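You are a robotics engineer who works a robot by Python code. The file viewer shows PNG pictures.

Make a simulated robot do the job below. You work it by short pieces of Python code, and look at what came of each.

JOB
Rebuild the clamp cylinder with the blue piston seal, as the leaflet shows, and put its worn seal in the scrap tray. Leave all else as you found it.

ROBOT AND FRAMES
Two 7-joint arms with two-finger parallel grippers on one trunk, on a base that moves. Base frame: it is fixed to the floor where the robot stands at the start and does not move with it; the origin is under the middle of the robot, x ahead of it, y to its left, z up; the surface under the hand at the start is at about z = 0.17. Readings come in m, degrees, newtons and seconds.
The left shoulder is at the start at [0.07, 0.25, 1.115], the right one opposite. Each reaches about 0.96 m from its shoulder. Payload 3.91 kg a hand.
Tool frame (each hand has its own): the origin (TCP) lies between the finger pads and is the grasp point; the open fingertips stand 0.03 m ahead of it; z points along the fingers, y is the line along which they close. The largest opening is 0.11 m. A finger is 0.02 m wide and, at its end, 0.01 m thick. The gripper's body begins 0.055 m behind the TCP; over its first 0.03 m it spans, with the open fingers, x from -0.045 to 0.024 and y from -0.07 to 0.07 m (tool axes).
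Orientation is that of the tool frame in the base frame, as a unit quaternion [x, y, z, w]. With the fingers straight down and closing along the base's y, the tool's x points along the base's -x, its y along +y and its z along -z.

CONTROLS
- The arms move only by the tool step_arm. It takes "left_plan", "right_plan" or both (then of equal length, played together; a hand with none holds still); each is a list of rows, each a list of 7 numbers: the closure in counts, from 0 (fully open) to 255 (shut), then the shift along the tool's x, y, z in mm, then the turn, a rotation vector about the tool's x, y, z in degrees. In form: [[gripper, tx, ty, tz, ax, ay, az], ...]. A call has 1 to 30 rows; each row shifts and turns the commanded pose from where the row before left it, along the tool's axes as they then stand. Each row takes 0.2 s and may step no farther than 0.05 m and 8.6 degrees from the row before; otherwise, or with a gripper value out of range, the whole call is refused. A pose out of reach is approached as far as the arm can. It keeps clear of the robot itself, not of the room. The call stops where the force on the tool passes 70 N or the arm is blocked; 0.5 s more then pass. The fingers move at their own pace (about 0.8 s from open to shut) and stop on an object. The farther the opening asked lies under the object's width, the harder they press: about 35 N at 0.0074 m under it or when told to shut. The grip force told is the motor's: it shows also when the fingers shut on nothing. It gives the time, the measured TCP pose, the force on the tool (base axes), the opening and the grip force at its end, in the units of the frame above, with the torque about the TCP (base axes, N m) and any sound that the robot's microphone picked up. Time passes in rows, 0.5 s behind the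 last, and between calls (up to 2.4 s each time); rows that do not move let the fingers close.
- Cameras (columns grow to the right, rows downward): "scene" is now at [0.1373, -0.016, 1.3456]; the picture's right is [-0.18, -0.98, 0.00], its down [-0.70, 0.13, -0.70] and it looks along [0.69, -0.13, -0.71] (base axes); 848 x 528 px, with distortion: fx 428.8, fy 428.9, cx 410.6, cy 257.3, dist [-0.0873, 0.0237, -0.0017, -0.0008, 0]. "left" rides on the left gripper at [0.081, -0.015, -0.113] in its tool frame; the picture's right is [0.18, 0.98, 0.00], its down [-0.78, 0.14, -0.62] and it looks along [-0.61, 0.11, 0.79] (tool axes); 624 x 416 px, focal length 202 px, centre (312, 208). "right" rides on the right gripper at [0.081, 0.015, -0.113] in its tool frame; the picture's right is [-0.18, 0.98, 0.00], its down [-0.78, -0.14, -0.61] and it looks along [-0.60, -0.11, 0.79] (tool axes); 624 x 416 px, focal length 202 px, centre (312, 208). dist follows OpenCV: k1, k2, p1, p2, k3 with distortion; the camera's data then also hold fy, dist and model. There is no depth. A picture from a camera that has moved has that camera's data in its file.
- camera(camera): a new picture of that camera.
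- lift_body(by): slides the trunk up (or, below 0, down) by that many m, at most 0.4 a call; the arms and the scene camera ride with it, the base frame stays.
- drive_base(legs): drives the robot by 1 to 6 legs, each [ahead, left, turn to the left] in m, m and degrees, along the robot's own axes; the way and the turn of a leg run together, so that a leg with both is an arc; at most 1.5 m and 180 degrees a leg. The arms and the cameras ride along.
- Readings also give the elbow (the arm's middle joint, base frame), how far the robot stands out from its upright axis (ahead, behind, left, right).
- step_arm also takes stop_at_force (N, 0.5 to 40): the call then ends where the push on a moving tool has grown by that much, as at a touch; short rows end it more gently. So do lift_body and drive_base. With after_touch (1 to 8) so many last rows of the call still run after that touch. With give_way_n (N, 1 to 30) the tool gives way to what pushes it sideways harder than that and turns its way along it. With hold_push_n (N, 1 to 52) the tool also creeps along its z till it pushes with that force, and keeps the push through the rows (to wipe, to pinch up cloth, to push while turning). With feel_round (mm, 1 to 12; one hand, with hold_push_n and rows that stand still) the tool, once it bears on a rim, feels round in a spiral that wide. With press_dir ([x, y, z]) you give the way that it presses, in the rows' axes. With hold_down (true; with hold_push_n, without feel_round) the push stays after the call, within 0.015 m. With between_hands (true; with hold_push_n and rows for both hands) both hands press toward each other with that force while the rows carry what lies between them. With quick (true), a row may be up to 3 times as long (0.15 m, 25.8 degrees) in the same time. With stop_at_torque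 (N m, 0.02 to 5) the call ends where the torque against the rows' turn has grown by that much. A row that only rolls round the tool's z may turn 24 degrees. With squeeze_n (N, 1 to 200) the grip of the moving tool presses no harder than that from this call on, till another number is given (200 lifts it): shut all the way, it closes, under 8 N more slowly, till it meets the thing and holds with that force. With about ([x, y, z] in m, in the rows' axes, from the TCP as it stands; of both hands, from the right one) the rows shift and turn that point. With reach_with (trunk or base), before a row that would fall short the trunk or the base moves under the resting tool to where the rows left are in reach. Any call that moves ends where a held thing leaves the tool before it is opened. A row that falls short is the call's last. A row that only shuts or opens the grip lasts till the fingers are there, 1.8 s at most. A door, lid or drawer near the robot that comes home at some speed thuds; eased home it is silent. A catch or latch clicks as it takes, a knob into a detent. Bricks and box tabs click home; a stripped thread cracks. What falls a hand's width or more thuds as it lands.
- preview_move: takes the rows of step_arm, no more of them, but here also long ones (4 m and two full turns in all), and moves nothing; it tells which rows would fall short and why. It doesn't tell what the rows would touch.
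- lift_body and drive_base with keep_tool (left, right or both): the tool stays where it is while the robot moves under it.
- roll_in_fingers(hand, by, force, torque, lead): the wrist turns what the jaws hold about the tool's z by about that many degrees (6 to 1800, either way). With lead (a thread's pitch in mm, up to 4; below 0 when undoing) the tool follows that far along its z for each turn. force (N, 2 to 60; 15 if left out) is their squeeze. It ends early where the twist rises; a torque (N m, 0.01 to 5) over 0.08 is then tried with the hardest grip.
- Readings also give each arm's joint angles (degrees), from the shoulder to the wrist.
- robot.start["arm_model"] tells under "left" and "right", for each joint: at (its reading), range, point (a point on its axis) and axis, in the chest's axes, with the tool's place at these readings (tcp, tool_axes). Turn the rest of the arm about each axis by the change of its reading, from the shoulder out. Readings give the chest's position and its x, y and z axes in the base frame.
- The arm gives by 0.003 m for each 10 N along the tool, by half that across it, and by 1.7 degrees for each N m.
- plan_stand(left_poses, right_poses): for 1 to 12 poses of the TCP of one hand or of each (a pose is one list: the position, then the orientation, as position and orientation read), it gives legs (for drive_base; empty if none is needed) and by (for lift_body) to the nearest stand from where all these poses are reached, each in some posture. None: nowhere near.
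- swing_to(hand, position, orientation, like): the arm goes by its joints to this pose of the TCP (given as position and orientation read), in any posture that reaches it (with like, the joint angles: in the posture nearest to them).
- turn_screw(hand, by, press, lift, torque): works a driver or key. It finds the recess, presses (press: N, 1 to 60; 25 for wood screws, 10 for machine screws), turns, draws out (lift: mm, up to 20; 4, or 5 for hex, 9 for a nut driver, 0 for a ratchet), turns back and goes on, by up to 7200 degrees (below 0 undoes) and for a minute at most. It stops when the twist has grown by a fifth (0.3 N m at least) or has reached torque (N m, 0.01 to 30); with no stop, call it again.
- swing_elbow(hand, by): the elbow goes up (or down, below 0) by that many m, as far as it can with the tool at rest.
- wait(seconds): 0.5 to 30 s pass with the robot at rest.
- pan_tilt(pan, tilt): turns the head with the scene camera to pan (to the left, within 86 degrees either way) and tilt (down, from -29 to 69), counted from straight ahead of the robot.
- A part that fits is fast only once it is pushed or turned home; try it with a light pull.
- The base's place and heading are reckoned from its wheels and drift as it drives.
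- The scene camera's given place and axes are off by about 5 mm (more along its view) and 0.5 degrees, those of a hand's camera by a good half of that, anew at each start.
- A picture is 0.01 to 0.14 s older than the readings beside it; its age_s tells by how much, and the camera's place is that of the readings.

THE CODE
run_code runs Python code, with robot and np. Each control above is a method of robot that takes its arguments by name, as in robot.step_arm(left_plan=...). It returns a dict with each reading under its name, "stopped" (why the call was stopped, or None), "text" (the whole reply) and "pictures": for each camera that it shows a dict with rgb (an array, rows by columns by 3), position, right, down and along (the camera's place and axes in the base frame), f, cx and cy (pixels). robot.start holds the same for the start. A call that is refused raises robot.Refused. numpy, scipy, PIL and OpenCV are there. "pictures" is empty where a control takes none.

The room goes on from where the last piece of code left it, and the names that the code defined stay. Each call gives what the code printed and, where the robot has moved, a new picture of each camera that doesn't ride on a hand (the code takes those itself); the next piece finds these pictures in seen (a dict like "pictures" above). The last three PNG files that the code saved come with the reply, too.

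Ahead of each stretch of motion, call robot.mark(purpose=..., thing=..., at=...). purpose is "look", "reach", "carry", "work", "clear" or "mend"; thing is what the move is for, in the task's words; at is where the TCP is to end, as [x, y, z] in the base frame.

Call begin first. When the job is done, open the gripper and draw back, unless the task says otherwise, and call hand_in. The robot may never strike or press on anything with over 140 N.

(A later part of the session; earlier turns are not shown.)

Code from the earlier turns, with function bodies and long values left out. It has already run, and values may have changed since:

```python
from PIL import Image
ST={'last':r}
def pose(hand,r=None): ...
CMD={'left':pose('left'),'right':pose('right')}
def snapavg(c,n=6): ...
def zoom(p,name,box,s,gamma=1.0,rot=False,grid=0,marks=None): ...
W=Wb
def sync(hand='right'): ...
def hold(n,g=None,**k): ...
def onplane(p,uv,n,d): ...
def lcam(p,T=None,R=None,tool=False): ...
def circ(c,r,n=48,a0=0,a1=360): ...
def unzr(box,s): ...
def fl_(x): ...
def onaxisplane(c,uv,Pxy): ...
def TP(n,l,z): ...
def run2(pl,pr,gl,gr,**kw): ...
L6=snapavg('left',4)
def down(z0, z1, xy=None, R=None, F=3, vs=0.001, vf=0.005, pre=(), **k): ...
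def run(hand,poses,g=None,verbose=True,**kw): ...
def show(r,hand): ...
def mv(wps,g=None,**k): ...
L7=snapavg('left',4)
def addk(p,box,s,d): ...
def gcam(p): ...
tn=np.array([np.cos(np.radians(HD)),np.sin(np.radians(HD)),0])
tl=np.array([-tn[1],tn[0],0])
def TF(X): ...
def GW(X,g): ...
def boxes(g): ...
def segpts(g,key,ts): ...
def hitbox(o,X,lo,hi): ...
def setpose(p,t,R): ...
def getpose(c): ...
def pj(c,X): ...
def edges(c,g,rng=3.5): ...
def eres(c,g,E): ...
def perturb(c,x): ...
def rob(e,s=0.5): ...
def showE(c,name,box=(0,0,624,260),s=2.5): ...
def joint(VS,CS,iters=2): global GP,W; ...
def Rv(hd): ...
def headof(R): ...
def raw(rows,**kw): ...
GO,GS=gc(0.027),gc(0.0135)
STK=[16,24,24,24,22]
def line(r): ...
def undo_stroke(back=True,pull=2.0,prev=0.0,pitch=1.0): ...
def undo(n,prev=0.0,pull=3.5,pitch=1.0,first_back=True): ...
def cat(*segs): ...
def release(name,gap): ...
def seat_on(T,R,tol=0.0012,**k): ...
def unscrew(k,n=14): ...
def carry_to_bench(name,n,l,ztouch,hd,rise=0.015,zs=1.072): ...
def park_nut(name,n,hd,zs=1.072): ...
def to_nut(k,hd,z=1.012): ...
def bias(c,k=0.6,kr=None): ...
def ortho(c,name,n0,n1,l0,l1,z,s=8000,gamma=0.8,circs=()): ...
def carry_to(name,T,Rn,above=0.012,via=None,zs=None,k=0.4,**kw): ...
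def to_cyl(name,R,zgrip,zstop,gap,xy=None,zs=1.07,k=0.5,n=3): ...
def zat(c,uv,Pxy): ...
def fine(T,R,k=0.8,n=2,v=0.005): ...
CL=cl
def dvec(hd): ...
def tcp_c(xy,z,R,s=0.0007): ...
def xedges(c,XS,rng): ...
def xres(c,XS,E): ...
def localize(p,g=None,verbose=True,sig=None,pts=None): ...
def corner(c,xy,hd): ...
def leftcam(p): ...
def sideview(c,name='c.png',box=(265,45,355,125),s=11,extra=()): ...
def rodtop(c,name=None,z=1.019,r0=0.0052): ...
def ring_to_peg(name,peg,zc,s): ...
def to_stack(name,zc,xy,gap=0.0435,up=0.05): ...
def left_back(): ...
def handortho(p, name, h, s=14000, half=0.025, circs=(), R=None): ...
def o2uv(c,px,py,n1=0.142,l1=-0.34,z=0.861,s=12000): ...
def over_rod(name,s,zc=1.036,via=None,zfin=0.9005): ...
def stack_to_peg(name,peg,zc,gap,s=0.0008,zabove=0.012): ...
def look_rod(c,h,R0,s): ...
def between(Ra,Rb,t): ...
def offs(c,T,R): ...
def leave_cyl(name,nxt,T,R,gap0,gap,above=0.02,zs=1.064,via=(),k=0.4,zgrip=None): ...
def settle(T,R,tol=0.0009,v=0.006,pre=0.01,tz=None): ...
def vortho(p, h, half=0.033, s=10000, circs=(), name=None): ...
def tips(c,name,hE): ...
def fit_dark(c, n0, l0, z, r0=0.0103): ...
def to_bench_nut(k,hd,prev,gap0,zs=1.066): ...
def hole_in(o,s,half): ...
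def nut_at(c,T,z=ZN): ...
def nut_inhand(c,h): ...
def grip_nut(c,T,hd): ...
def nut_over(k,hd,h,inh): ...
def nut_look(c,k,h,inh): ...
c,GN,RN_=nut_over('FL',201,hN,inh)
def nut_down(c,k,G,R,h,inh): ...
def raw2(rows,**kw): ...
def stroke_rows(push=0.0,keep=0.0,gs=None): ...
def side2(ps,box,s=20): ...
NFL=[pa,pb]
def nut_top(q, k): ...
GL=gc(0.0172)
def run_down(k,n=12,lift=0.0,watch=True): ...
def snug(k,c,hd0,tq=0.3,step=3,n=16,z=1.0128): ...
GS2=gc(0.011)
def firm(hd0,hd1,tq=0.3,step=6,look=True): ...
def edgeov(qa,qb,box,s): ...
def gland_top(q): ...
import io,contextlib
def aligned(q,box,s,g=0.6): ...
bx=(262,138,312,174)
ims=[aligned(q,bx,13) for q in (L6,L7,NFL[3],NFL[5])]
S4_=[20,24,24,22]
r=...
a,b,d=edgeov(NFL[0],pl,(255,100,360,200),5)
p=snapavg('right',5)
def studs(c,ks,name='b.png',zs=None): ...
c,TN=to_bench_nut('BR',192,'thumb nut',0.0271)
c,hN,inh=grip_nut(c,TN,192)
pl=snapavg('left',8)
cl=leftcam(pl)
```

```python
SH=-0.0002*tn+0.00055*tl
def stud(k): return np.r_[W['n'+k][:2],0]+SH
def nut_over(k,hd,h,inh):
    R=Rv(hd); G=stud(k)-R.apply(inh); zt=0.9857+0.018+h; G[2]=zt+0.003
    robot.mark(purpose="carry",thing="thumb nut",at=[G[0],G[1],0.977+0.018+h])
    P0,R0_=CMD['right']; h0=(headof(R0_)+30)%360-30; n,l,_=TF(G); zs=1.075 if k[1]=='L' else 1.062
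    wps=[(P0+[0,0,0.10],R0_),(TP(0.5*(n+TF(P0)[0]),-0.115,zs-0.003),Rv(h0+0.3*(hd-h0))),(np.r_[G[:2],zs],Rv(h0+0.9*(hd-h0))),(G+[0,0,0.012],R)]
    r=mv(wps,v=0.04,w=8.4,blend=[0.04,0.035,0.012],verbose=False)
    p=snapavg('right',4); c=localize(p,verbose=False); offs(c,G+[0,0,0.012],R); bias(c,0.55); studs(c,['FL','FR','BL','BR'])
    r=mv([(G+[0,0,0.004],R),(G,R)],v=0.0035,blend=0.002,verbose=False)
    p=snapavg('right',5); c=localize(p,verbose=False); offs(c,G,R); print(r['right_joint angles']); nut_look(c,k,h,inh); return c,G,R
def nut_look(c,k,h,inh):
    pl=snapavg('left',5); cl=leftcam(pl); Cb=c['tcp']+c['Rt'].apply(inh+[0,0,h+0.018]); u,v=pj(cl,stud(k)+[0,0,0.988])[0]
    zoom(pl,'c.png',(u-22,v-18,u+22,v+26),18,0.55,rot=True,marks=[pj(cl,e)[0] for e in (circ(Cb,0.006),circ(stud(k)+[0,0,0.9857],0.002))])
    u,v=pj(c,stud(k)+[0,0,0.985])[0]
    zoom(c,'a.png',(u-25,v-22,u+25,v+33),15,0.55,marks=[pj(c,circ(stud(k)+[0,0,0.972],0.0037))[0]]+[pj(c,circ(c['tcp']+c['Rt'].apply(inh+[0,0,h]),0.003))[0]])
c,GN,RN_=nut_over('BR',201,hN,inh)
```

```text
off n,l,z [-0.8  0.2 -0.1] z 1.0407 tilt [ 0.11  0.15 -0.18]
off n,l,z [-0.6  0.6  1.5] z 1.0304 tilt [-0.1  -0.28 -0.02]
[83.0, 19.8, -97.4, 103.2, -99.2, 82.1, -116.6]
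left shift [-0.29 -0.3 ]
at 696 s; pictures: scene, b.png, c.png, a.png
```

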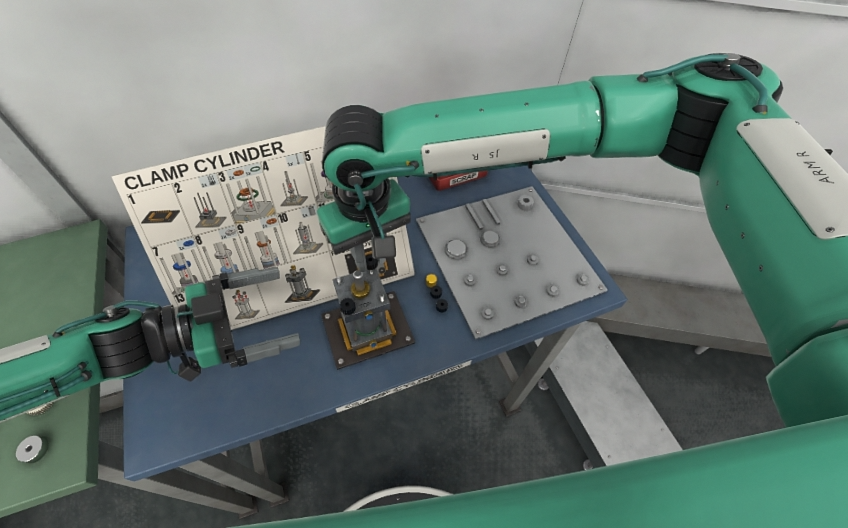

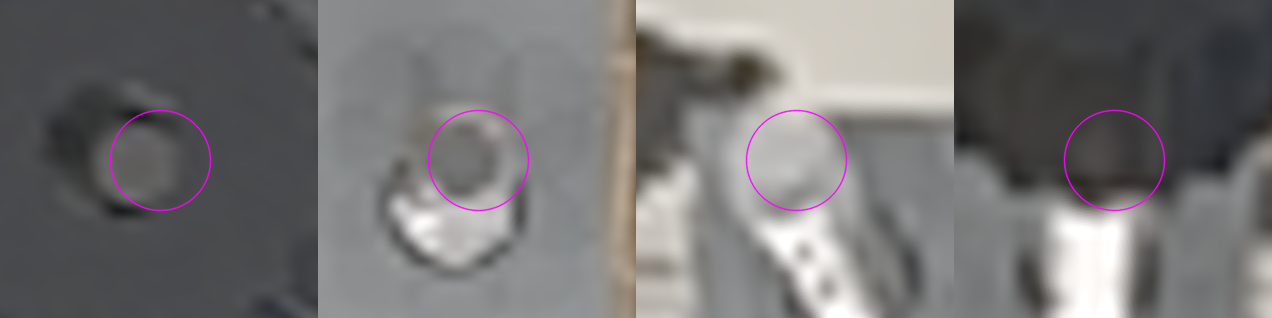

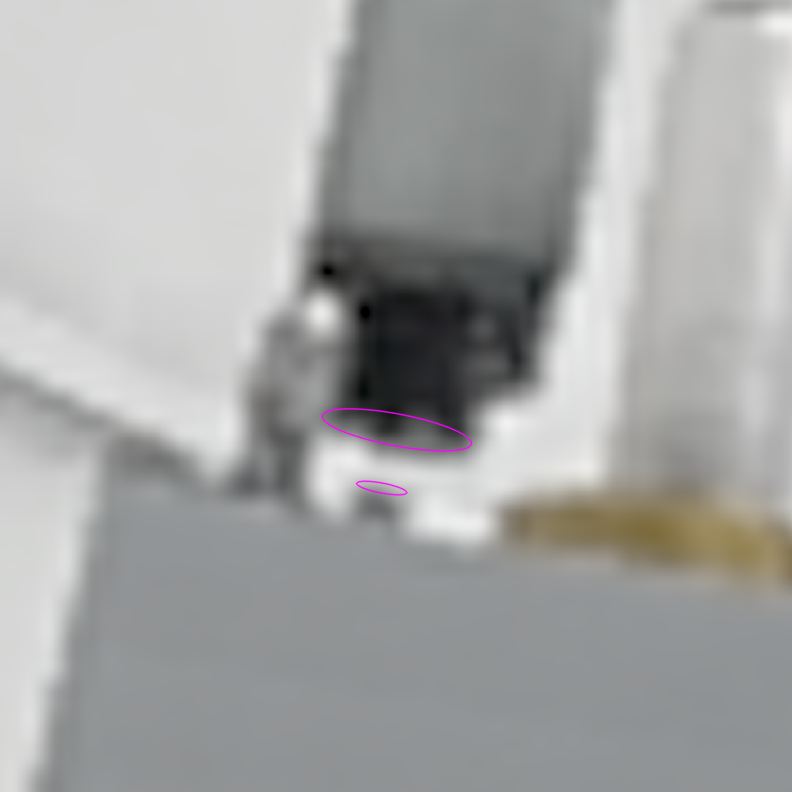

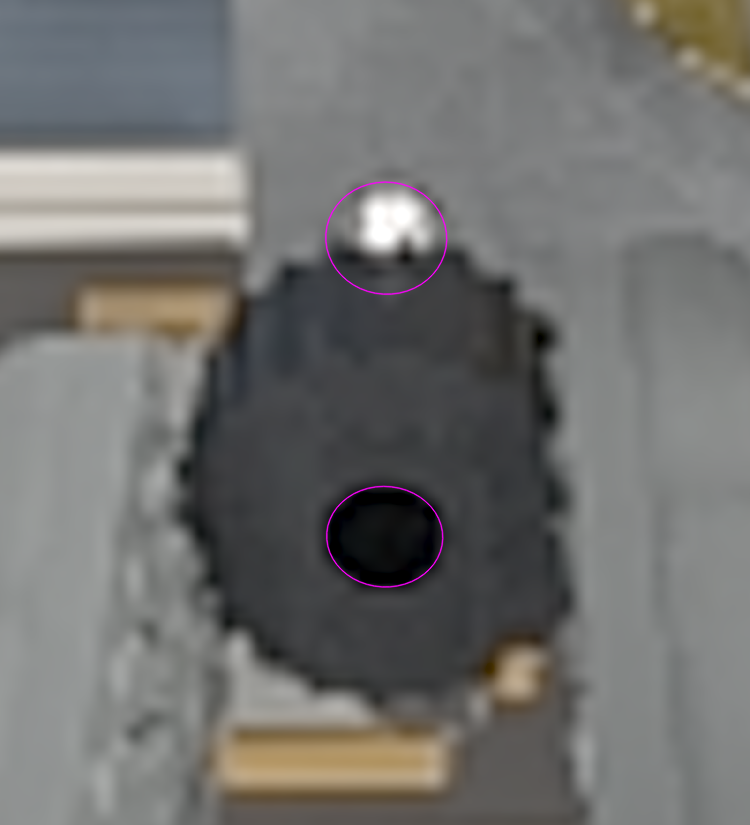

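```python
GN=GN+0.0002*tn+0.00025*tl; SH=0.0*tn+0.0008*tl
c=nut_down(c,'BR',GN,RN_,hN,inh)
```

```text
t 699.5 stopped True | pos [0.5209 0.2344 1.0159] head -158.9 el 89.8 | F [0.9, -1.2, -1.2] T [0.0, 0.07, 0.0] gap 0.0201 grip 27.9 | J [  82   20  -98  102 -100   81 -118] chest z 1.325
   >> stopped in row 14 (right hand): the force on the tool changed by as much as was asked; the commanded pose now lies on the row's line, as far along as the tool got
   meas-cmd mm [ 1.4 -1.   0. ] deg [-0.04  0.23  0.09]
off n,l,z [  0.7  -0.3 -12.6] z 1.0163 tilt [-0.07  0.28  0.  ]
nut bottom z 0.9761
left shift [-0.22  0.06]
at 699 s; pictures: scene, c.png, a.png
```

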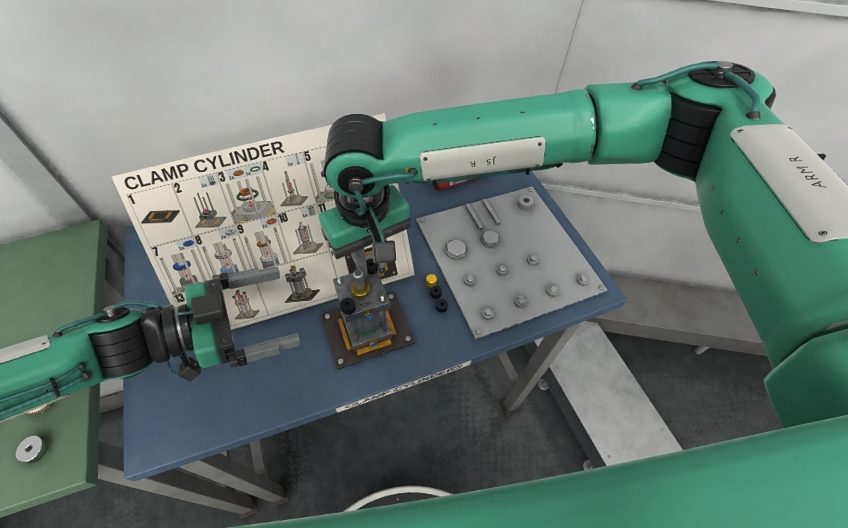

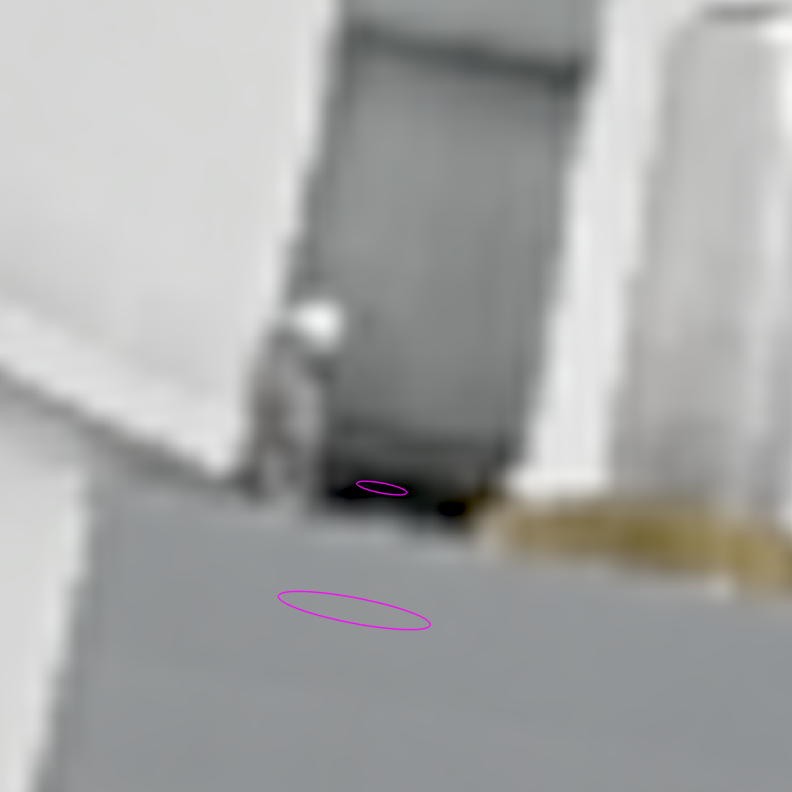

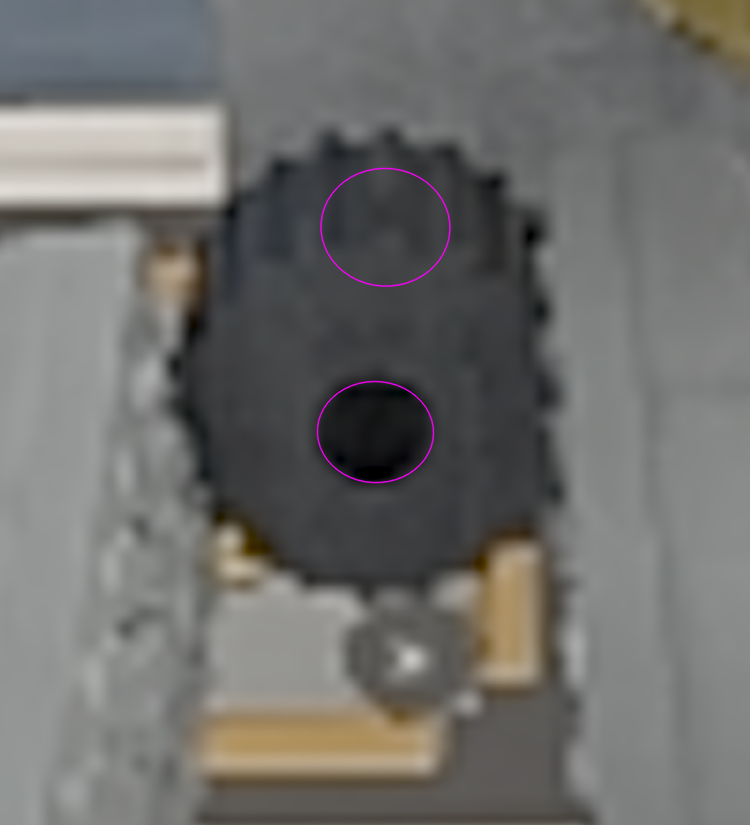

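```python
def q_top(k):
    with contextlib.redirect_stdout(io.StringIO()): q=snapavg('left',3); return nut_top(q,k),gland_top(q)
def start_nut(k,c,zfin=1.0135):
    robot.mark(purpose="work",thing="thumb nut",at=[stud(k)[0],stud(k)[1],zfin])
    extra=max(0,1000*(c['tcp'][2]-zfin)-1.7)
    rows=[[GS,0,0,1.2,0,0,0]]+[[GS,0,0,0.1,0,0,a] for a in STK]+stroke_rows(1.2,extra/2+0.1)+stroke_rows(1.2,extra/2+0.1)
    r=raw2(rows,stop_at_torque=0.2); print(3,line(r),q_top(k)); return r
def run_down(k,n=12,lift=0.0,done=3,tq=0.12):
    d0=done
    while done<d0+n:
        rows=stroke_rows(gs=GL)+stroke_rows(gs=GL)
        if done==d0 and lift:
            for x in rows[1:6]: x[3]=-lift/5
        r=raw2(rows,stop_at_torque=tq); done+=2
        print(done,line(r),r['right_grip_force'],q_top(k))
        if r['stopped'] or np.linalg.norm(r['right_ft_force'])>10: break
    return r
r=start_nut('BR',c)
if not r['stopped']: r=run_down('BR',4,lift=0.4)
p=snapavg('right',4); c=localize(p,verbose=False); offs(c,stud('BR'),c['Rt'])
zoom(snapavg('left',5),'c.png',(258,135,338,180),14,0.6,rot=True)
```

```text
3 z 1.0138 hd 91 F [-0.4, -3.5, 1.9] Tz 0.03 gap 0.0192  [] (np.float64(993.1), 984.0)
5 z 1.0142 hd 91 F [-1.5, -5.2, 2.3] Tz 0.02 gap 0.0199  [] 10.6 (np.float64(992.5), 983.4)
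7 z 1.0123 hd 91 F [1.2, -2.8, 0.5] Tz 0.04 gap 0.0199  [] 10.4 (np.float64(991.5), 983.8)
off n,l,z [   1.3    0.2 1012.9] z 1.0129 tilt [0. 0. 0.]
at 722 s; pictures: scene, c.png
```

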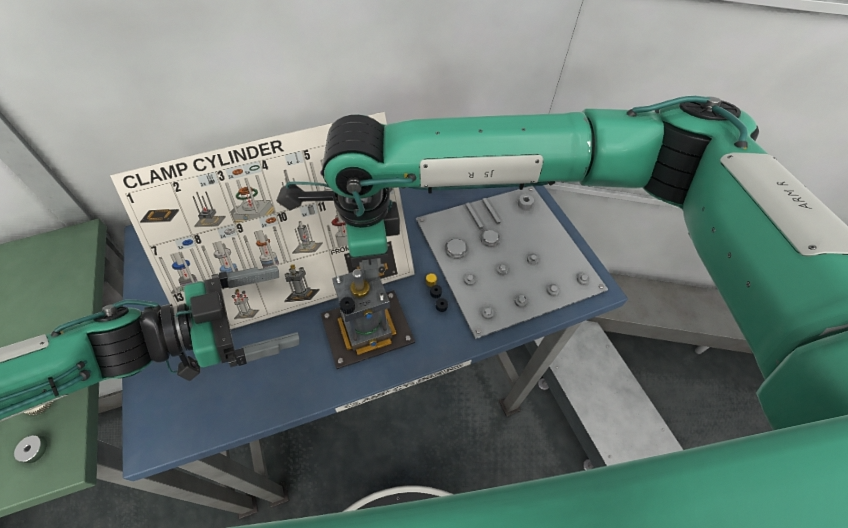

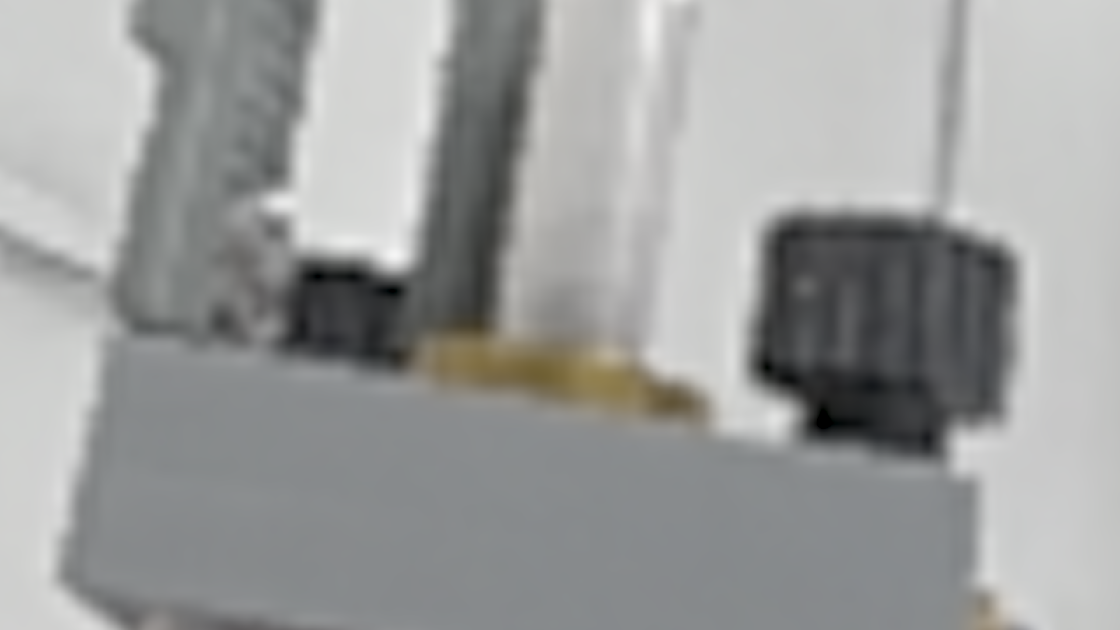

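```python
def run_down(k,n=12,shift=None,done=3,tq=0.12):
    d0=done
    while done<d0+n:
        rows=stroke_rows(gs=GL)+stroke_rows(gs=GL)
        if done==d0 and shift is not None: rows[1][1:4]=list(1000*CMD['right'][1].inv().apply(shift))
        r=raw2(rows,stop_at_torque=tq); done+=2
        print(done,line(r),r['right_grip_force'],q_top(k)[0])
        if r['stopped'] or np.linalg.norm(r['right_ft_force'])>10: break
    return r
r=run_down('BR',10,shift=-0.0007*tn-0.0006*tl+np.array([0,0,0.0002]),done=7)
p=snapavg('right',4); c=localize(p,verbose=False); offs(c,stud('BR'),c['Rt'])
pl=snapavg('left',8); a,b,d=edgeov(NFL[0],pl,(255,100,360,200),5)
Image.fromarray(np.hstack([a,b,d])).save('c.png')
```

```text
9 z 1.0129 hd 91 F [1.1, -0.5, -0.3] Tz 0.03 gap 0.02  [] 9.6 991.4
11 z 1.0155 hd 91 F [2.2, -0.3, -0.9] Tz -0.01 gap 0.0203  [] 13.7 990.0
13 z 1.0157 hd 91 F [0.9, -1.8, 3.0] Tz -0.04 gap 0.0203  [] 13.8 990.0
15 z 1.0153 hd 185 F [1.7, -1.4, -0.1] Tz -0.03 gap 0.0197 stopped in row 22 (right hand): the torque grew by the amount asked; the commanded pose is now the measured one [] 13.5 987.3
off n,l,z [   0.6    0.4 1014. ] z 1.0140 tilt [0. 0. 0.]
at 749 s; pictures: scene, c.png
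```

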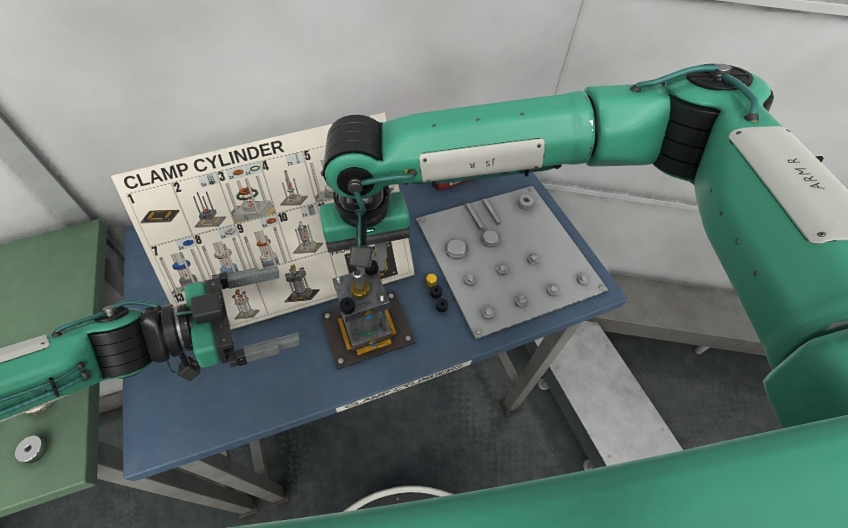

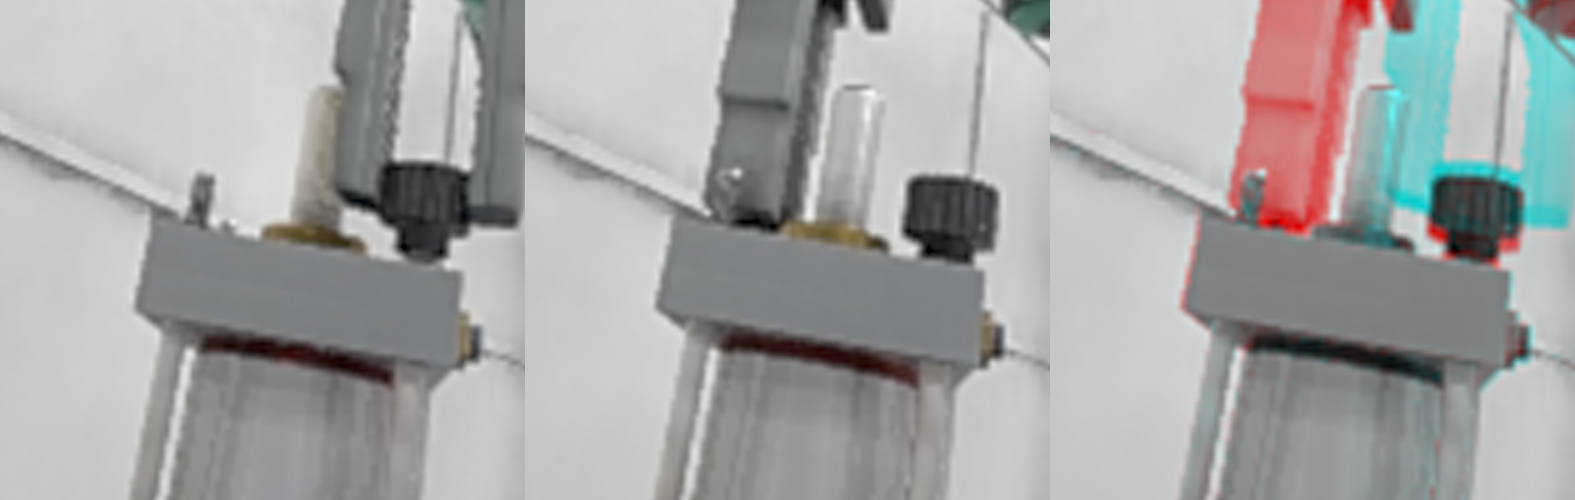

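```python
def tighten(c,hd1,tq=0.3,step=4,regrip=None):
    if ST['last']['stopped']: CMD['right']=(c['tcp'].copy(),c['Rt'])
    r=raw2([[GS2,0,0,0,0,0,0]]); h0=(headof(pose('right',r)[1])+30)%360-30
    pa=snapavg('right',6); n=int(round((h0-hd1)/step))
    r=raw2([[GS2,0,0,0,0,0,(h0-hd1)/n]]*n,stop_at_torque=tq); print(line(r),r['right_grip_force'],'turned %.1f'%((h0-headof(pose('right',r)[1]))%360))
    pb=snapavg('right',6)
    Image.fromarray(np.hstack([zoom(q,'a.png',(288,152,338,208),13,0.4) for q in (pa,pb)])).save('a.png')
    pl=snapavg('left',8); a,b,d=edgeov(NFL[0],pl,(255,100,360,200),5); Image.fromarray(np.hstack([a,b,d])).save('c.png')
    return r,localize(pb,verbose=False)
r,c=tighten(c,92)
```

```text
z 1.0145 hd 138 F [0.9, -0.9, 0.0] Tz -0.03 gap 0.0191 stopped in row 13 (right hand): the torque grew by the amount asked; the commanded pose is now the measured one [] 32.5 turned 47.0
at 755 s; pictures: scene, a.png, c.png
```

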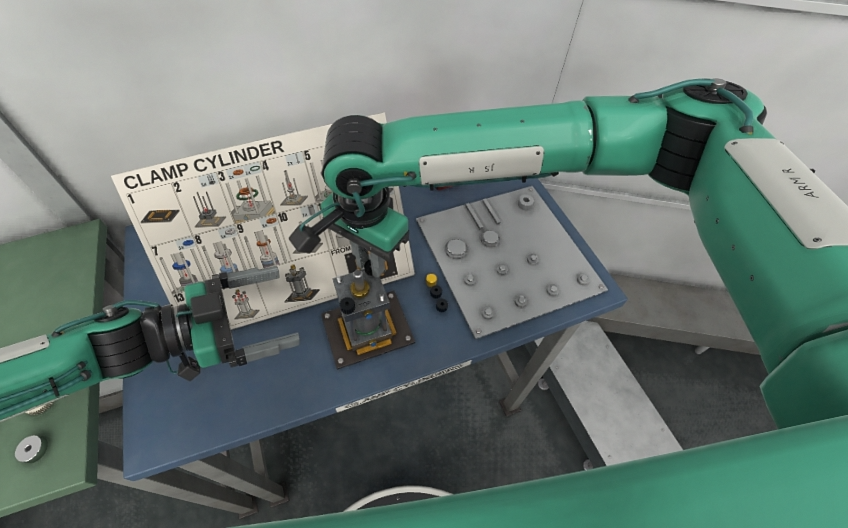

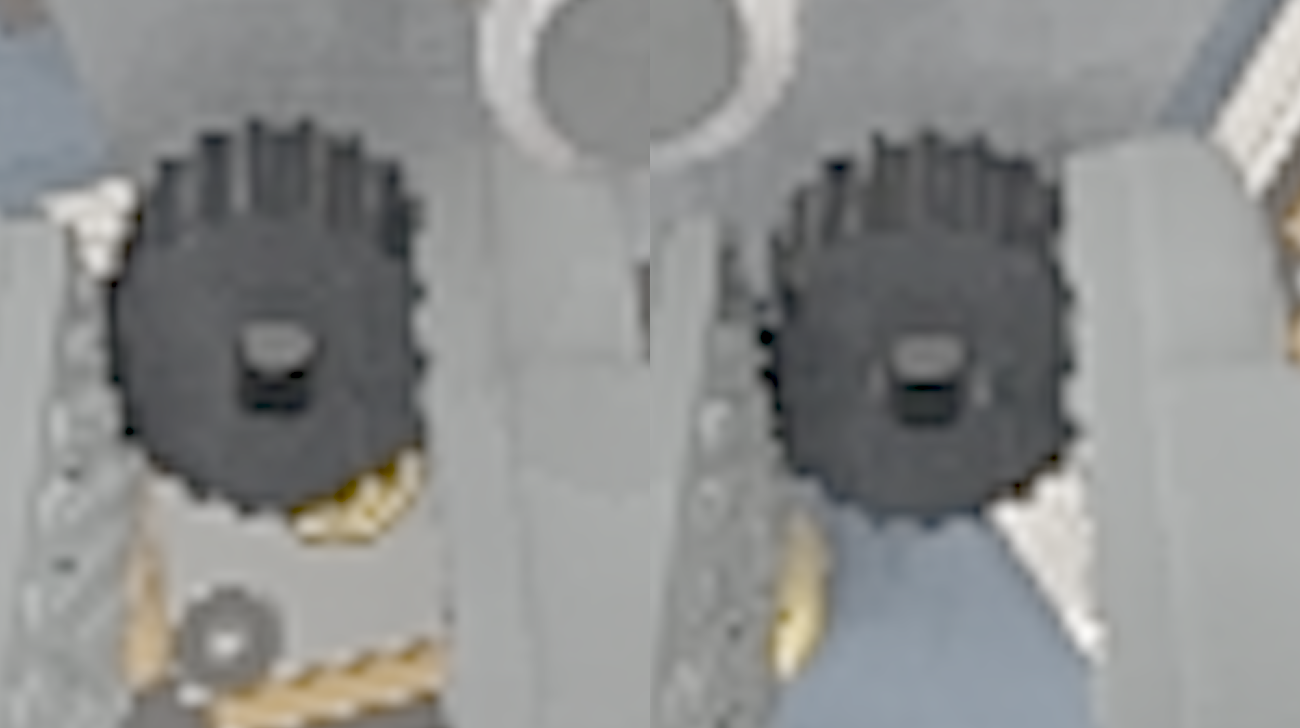

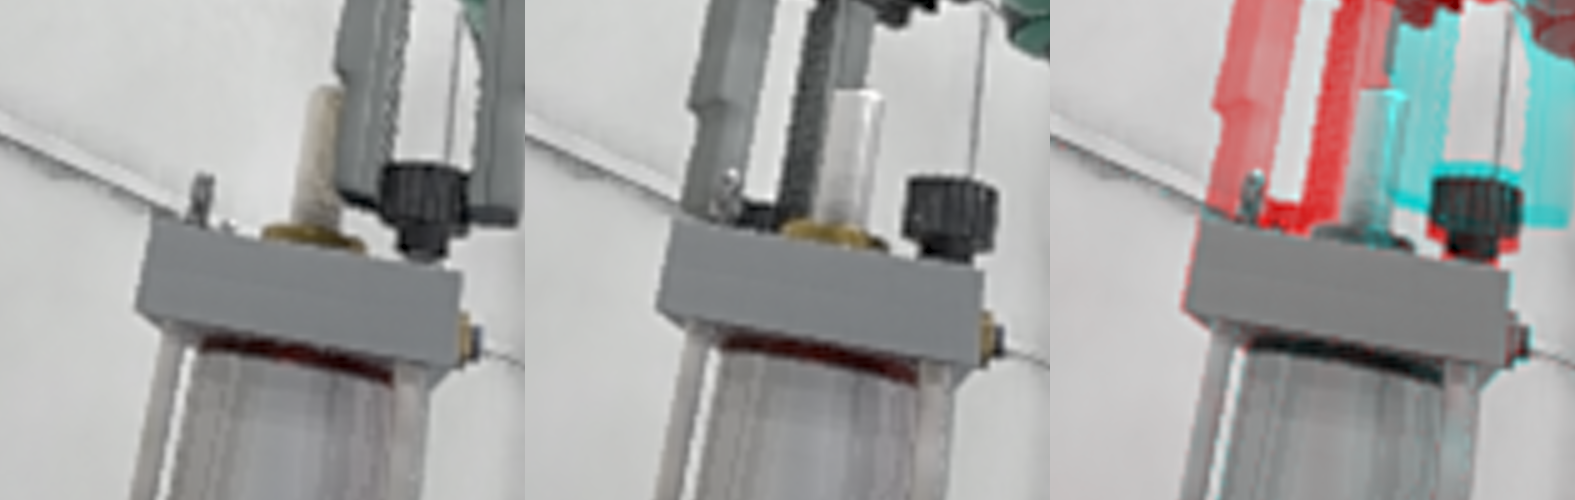

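```python
CMD['right']=(c['tcp'].copy(),c['Rt']); offs(c,stud('BR'),c['Rt'])
c,TN=to_bench_nut('FR',192,'thumb nut',0.0271)
c,hN,inh=grip_nut(c,TN,192); print(hN)
pl=snapavg('left',8); cl=leftcam(pl)
zoom(pl,'c.png',(258,135,338,180),14,0.6,rot=True,marks=[pj(cl,circ(stud('BL')+[0,0,0.9852],0.002))[0]]+[pj(cl,circ(stud(k)+[0,0,0.990],0.0103))[0] for k in('FL','BR')])
```

```text
off n,l,z [   0.1    0.2 1014. ] z 1.0140 tilt [0. 0. 0.]
t 758.8 stopped False | pos [0.54   0.1193 0.8956] head -168.1 el 90.1 | F [0.0, 0.6, 0.8] T [-0.03, 0.01, 0.0] gap 0.0314 grip 0.1 | J [  71   32 -101   99 -110   72 -120] chest z 1.3229
   meas-cmd mm [-0.3 -2.6 -1.9] deg [ 0.01 -0.11 -0.07]
loc 314 n 204 mad 0.12 tcp [0.5395 0.1215 0.8954] true-read [-0.5  2.2 -0.2] sd [0.3 0.2 0.1]
bias [-0.78 -0.42 -2.09  0.07 -0.14 -0.2 ]
nut at dn,dl,hole mm [0.1 0.8 6.2]
off n,l,z [-0.1 -0.1  0.9] z 0.8804 tilt [ 0.02 -0.14 -0.22]
t 761.0 stopped False | pos [0.5402 0.1222 0.8809] head -168.2 el 90.0 | F [0.7, -0.1, 0.3] T [-0.03, 0.02, -0.02] gap 0.0198 grip 28.1 | J [  70   31 -102   97 -111   71 -120] chest z 1.3229
   meas-cmd mm [-0.1 -0.4  1.4] deg [-0.11 -0.01 -0.18]
off n,l,z [0.1 0.5 0.8] z 0.8803 tilt [-0.03 -0.05 -0.22]
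in hand x,y,hole mm [-0.  -0.5  6.2]
0.021945608081094026
left shift [-0.3  -0.18]
at 761 s; pictures: scene, a.png, c.png
```

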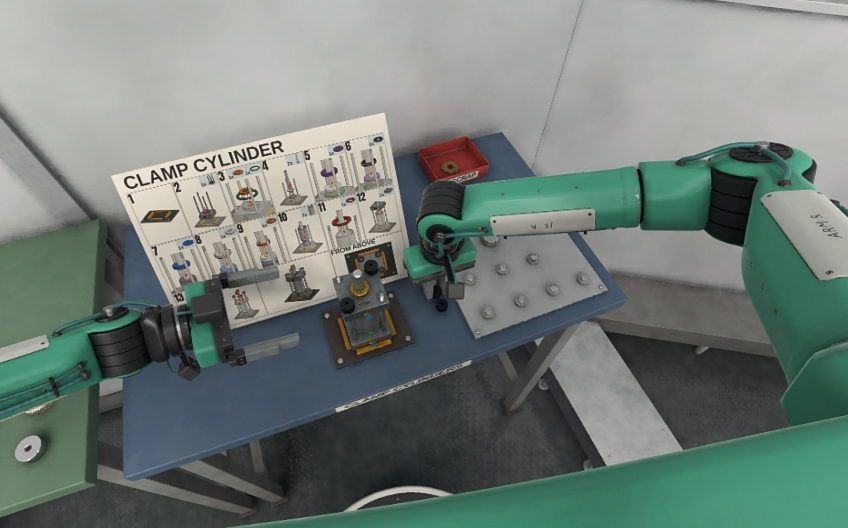

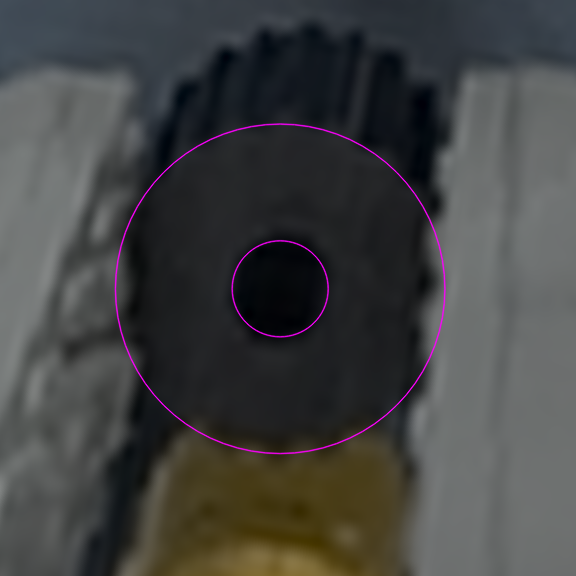

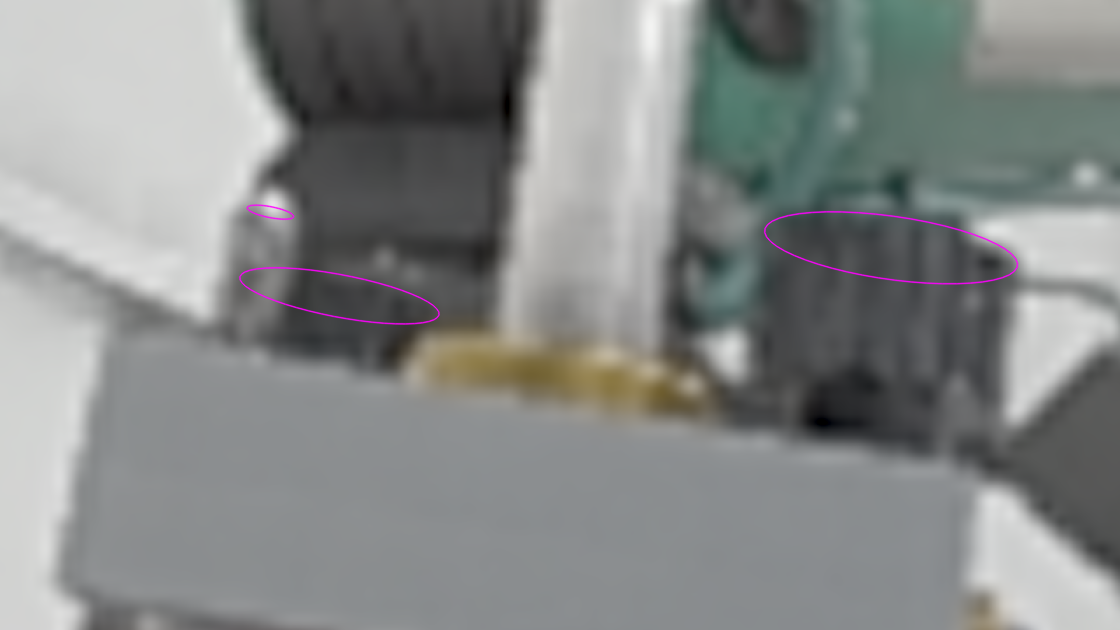

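```python
c,GN,RN_=nut_over('FR',111,hN,inh)
```

```text
off n,l,z [-0.4  0.7  0.2] z 1.0409 tilt [-0.19  0.26  0.28]
off n,l,z [ 0.7 -1.2  0.5] z 1.0292 tilt [ 0.07 -0.09  0.07]
[77.8, 22.6, -92.5, 112.1, -103.4, 87.5, -21.1]
left shift [-0.56  0.3 ]
at 766 s; pictures: scene, b.png, c.png, a.png
```

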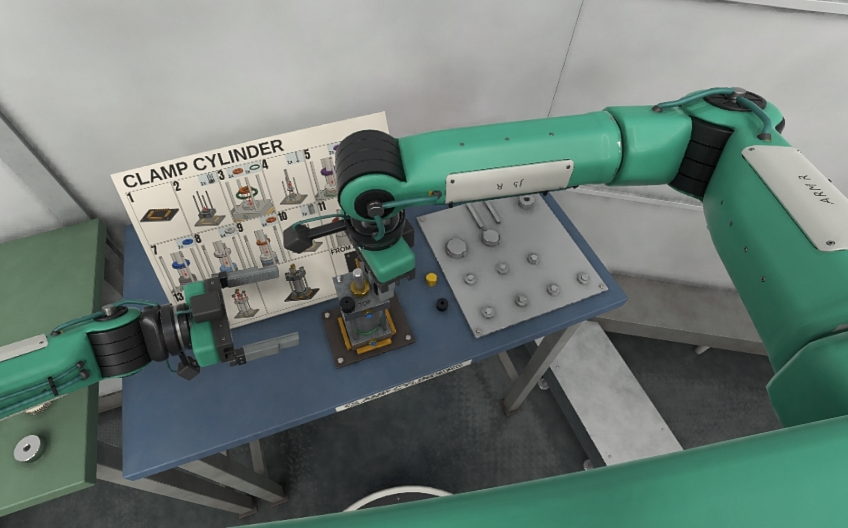

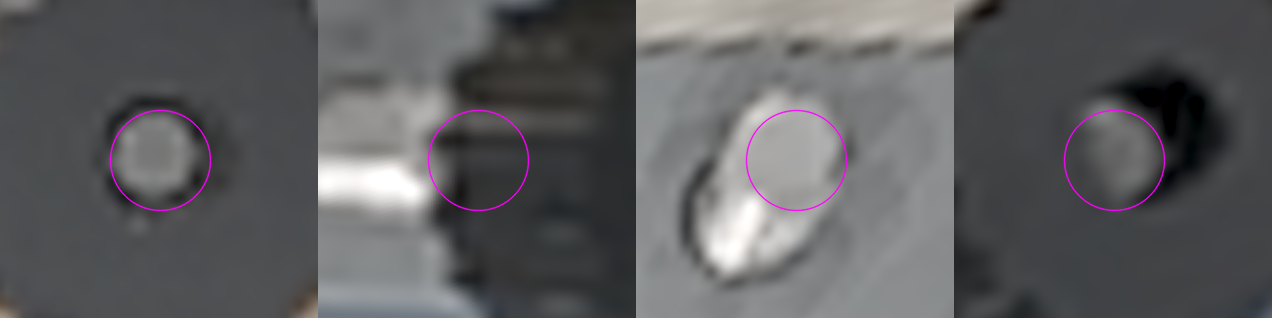

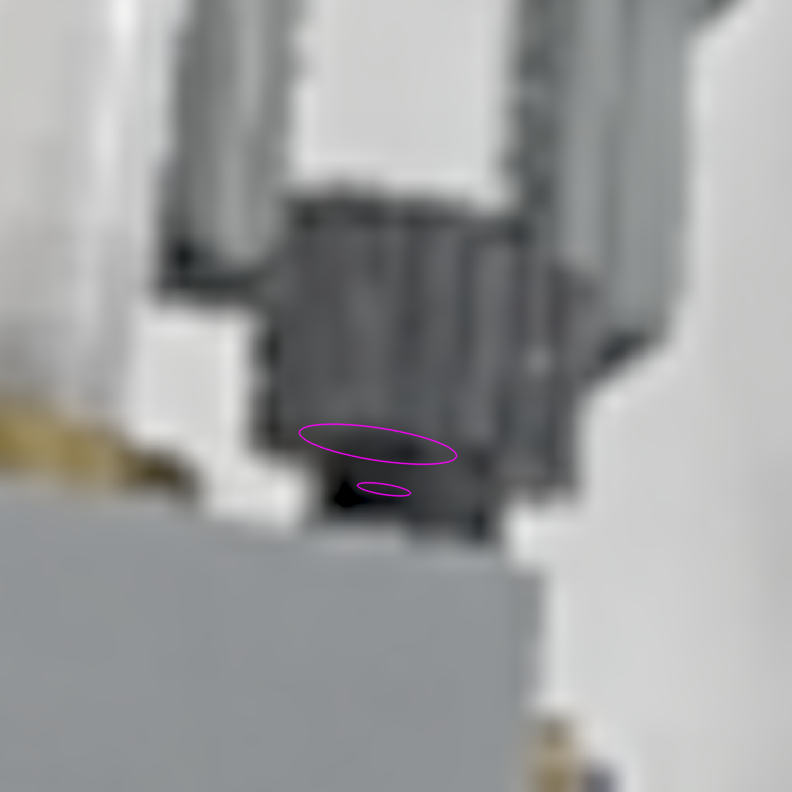

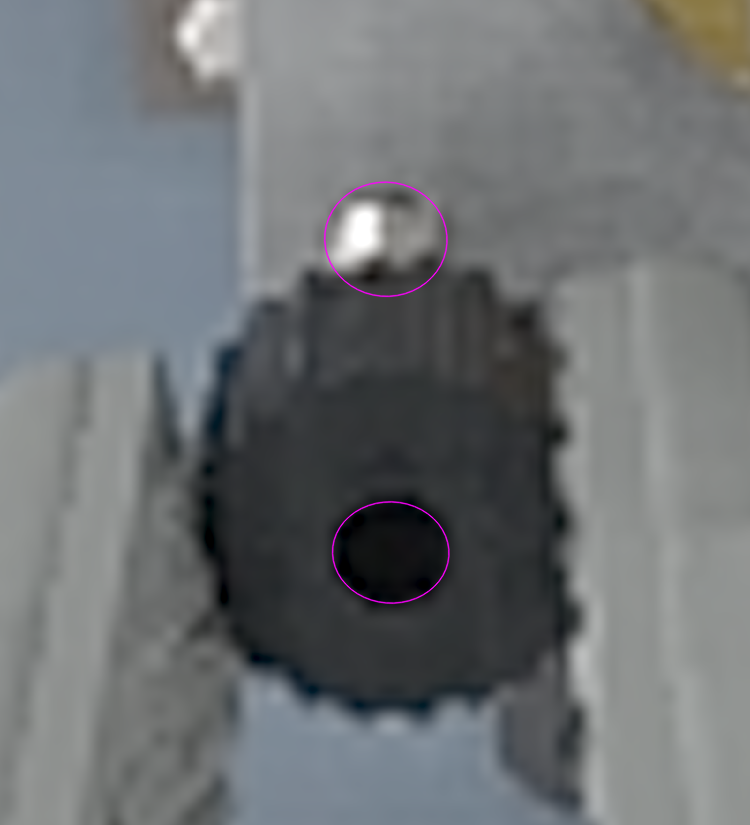

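```python
SHn=0.0003*tn+0.0001*tl; GN=GN+SHn-SH; SH=SHn
c=nut_down(c,'FR',GN,RN_,hN,inh)
```

```text
t 769.0 stopped True | pos [0.4695 0.2232 1.0164] head 111.1 el 89.9 | F [-1.1, -3.0, -0.6] T [0.02, 0.0, 0.02] gap 0.0198 grip 27.6 | J [  77   22  -93  112 -105   87  -21] chest z 1.321
   >> stopped in row 13 (right hand): the force on the tool changed by as much as was asked; the commanded pose now lies on the row's line, as far along as the tool got
   meas-cmd mm [-0.7 -0.8  0. ] deg [ 0.09 -0.06  0.1 ]
off n,l,z [ -0.5  -0.2 -12.9] z 1.0157 tilt [ 0.09 -0.07  0.1 ]
nut bottom z 0.9758
left shift [-0.25 -0.11]
at 769 s; pictures: scene, c.png, a.png
```

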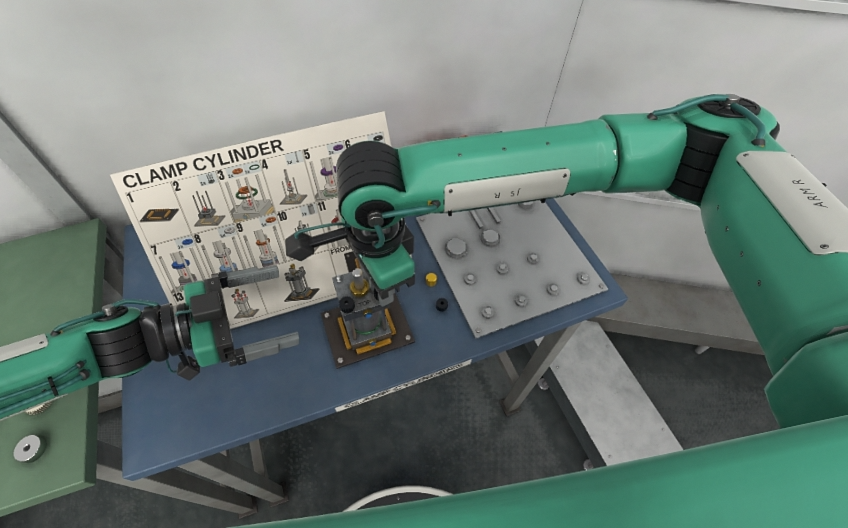

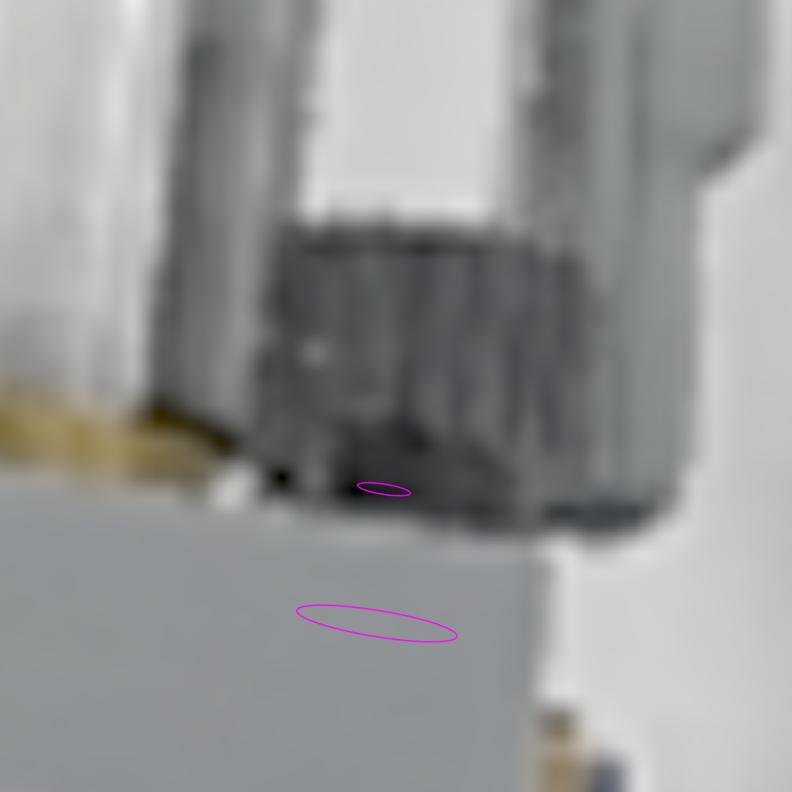

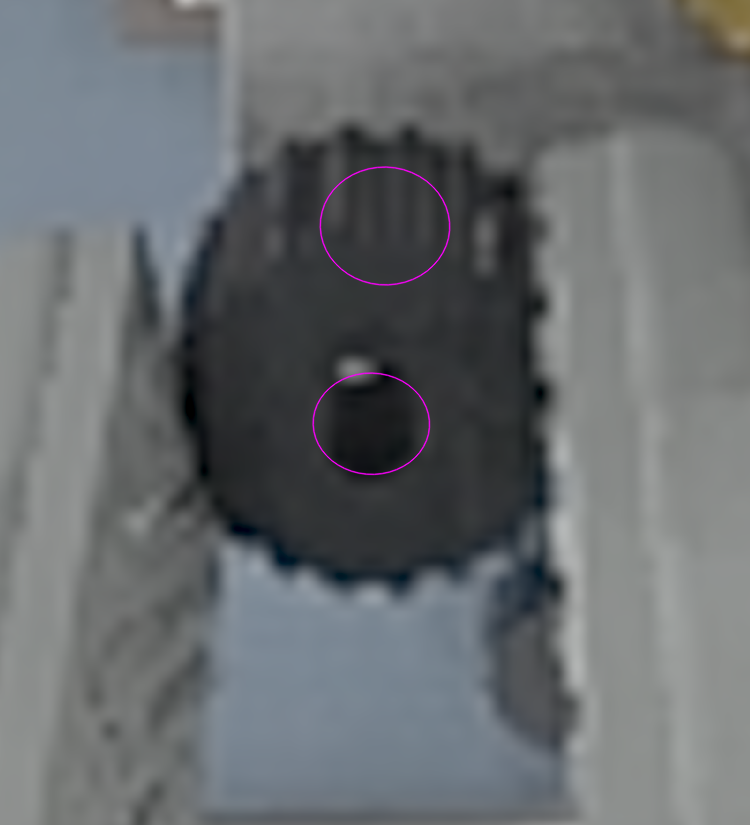

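```python
def tip_pic(): return zoom(snapavg('right',3),'a.png',(292,156,332,204),7,0.45)
def start_nut(k,c,zfin=1.0135,shift=(0,0,0)):
    robot.mark(purpose="work",thing="thumb nut",at=[stud(k)[0],stud(k)[1],zfin])
    extra=max(0,1000*(c['tcp'][2]-zfin)-1.7); s_=1000*CMD['right'][1].inv().apply(shift)
    rows=[[GS,s_[0],s_[1],1.2,0,0,0]]+[[GS,0,0,0.1,0,0,a] for a in STK]+stroke_rows(1.2,extra/2+0.1)+stroke_rows(1.2,extra/2+0.1)
    r=raw2(rows,stop_at_torque=0.2); print(3,line(r)); PICS.append(tip_pic()); return r
def run_down(k,n=14,done=3,tq=0.12,lift=0.4):
    d0=done
    while done<d0+n:
        rows=stroke_rows(gs=GL)+stroke_rows(gs=GL)
        p=snapavg('right',2); c=localize(p,verbose=False); e=c['tcp']+c['Rt'].apply([0,-0.0004,0])-stud(k); F=np.array(ST['last']['right_ft_force'])
        sh=np.r_[0.0002*F[:2]*(np.linalg.norm(F[:2])>2.5),0.0004*(done==d0)]
        rows[1][1:4]=list(1000*CMD['right'][1].inv().apply(sh))
        r=raw2(rows,stop_at_torque=tq); done+=2
        print(done,line(r),r['right_grip_force'],'before: off',np.round(1000*np.array([e@tn,e@tl]),1),'z %.4f'%c['tcp'][2]); PICS.append(tip_pic())
        if r['stopped'] or np.linalg.norm(r['right_ft_force'])>10: break
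    return r
PICS=[]
r=start_nut('FR',c,shift=-0.0004*tl)
if not r['stopped']: r=run_down('FR',14)
p=snapavg('right',4); c=localize(p,verbose=False); offs(c,stud('FR'),c['Rt'])
def sheet(ims,n=4):
    ims=ims+[0*ims[0]]*(-len(ims)%n); Image.fromarray(np.vstack([np.hstack(ims[i:i+n]) for i in range(0,len(ims),n)])).save('a.png')
sheet(PICS)
pl=snapavg('left',8); a,b,d=edgeov(NFL[0],pl,(255,100,360,200),5); Image.fromarray(np.hstack([a,b,d])).save('c.png')
```

```text
3 z 1.0139 hd 1 F [-4.0, -0.6, 0.0] Tz -0.02 gap 0.019  []
5 z 1.0139 hd 1 F [2.8, -0.3, 0.4] Tz 0.04 gap 0.0197  [] 10.0 before: off [ 0.1 -0.6] z 1.0140
7 z 1.0143 hd 1 F [1.1, -2.1, -0.3] Tz 0.03 gap 0.0198  [] 10.1 before: off [-0.2 -0.5] z 1.0140
9 z 1.0132 hd 1 F [0.2, -1.0, 0.0] Tz 0.03 gap 0.0197  [] 10.1 before: off [-0.4  0.3] z 1.0145
11 z 1.0134 hd 1 F [1.8, -2.7, -0.3] Tz 0.02 gap 0.0197  [] 12.9 before: off [ 0.  -0.2] z 1.0137
13 z 1.0142 hd 1 F [-0.2, -0.5, 0.2] Tz 0.05 gap 0.0193  [] 9.4 before: off [ 0.7 -0. ] z 1.0140
15 z 1.0142 hd 31 F [0.1, 0.5, 0.0] Tz 0.0 gap 0.0269 stopped in row 13 (right hand): the torque grew by the amount asked; the commanded pose is now the measured one [] 0.1 before: off [ 0.3 -0.7] z 1.0145
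off n,l,z [  -0.4   -0.5 1014.4] z 1.0144 tilt [0. 0. 0.]
at 814 s; pictures: scene, a.png, c.png
```

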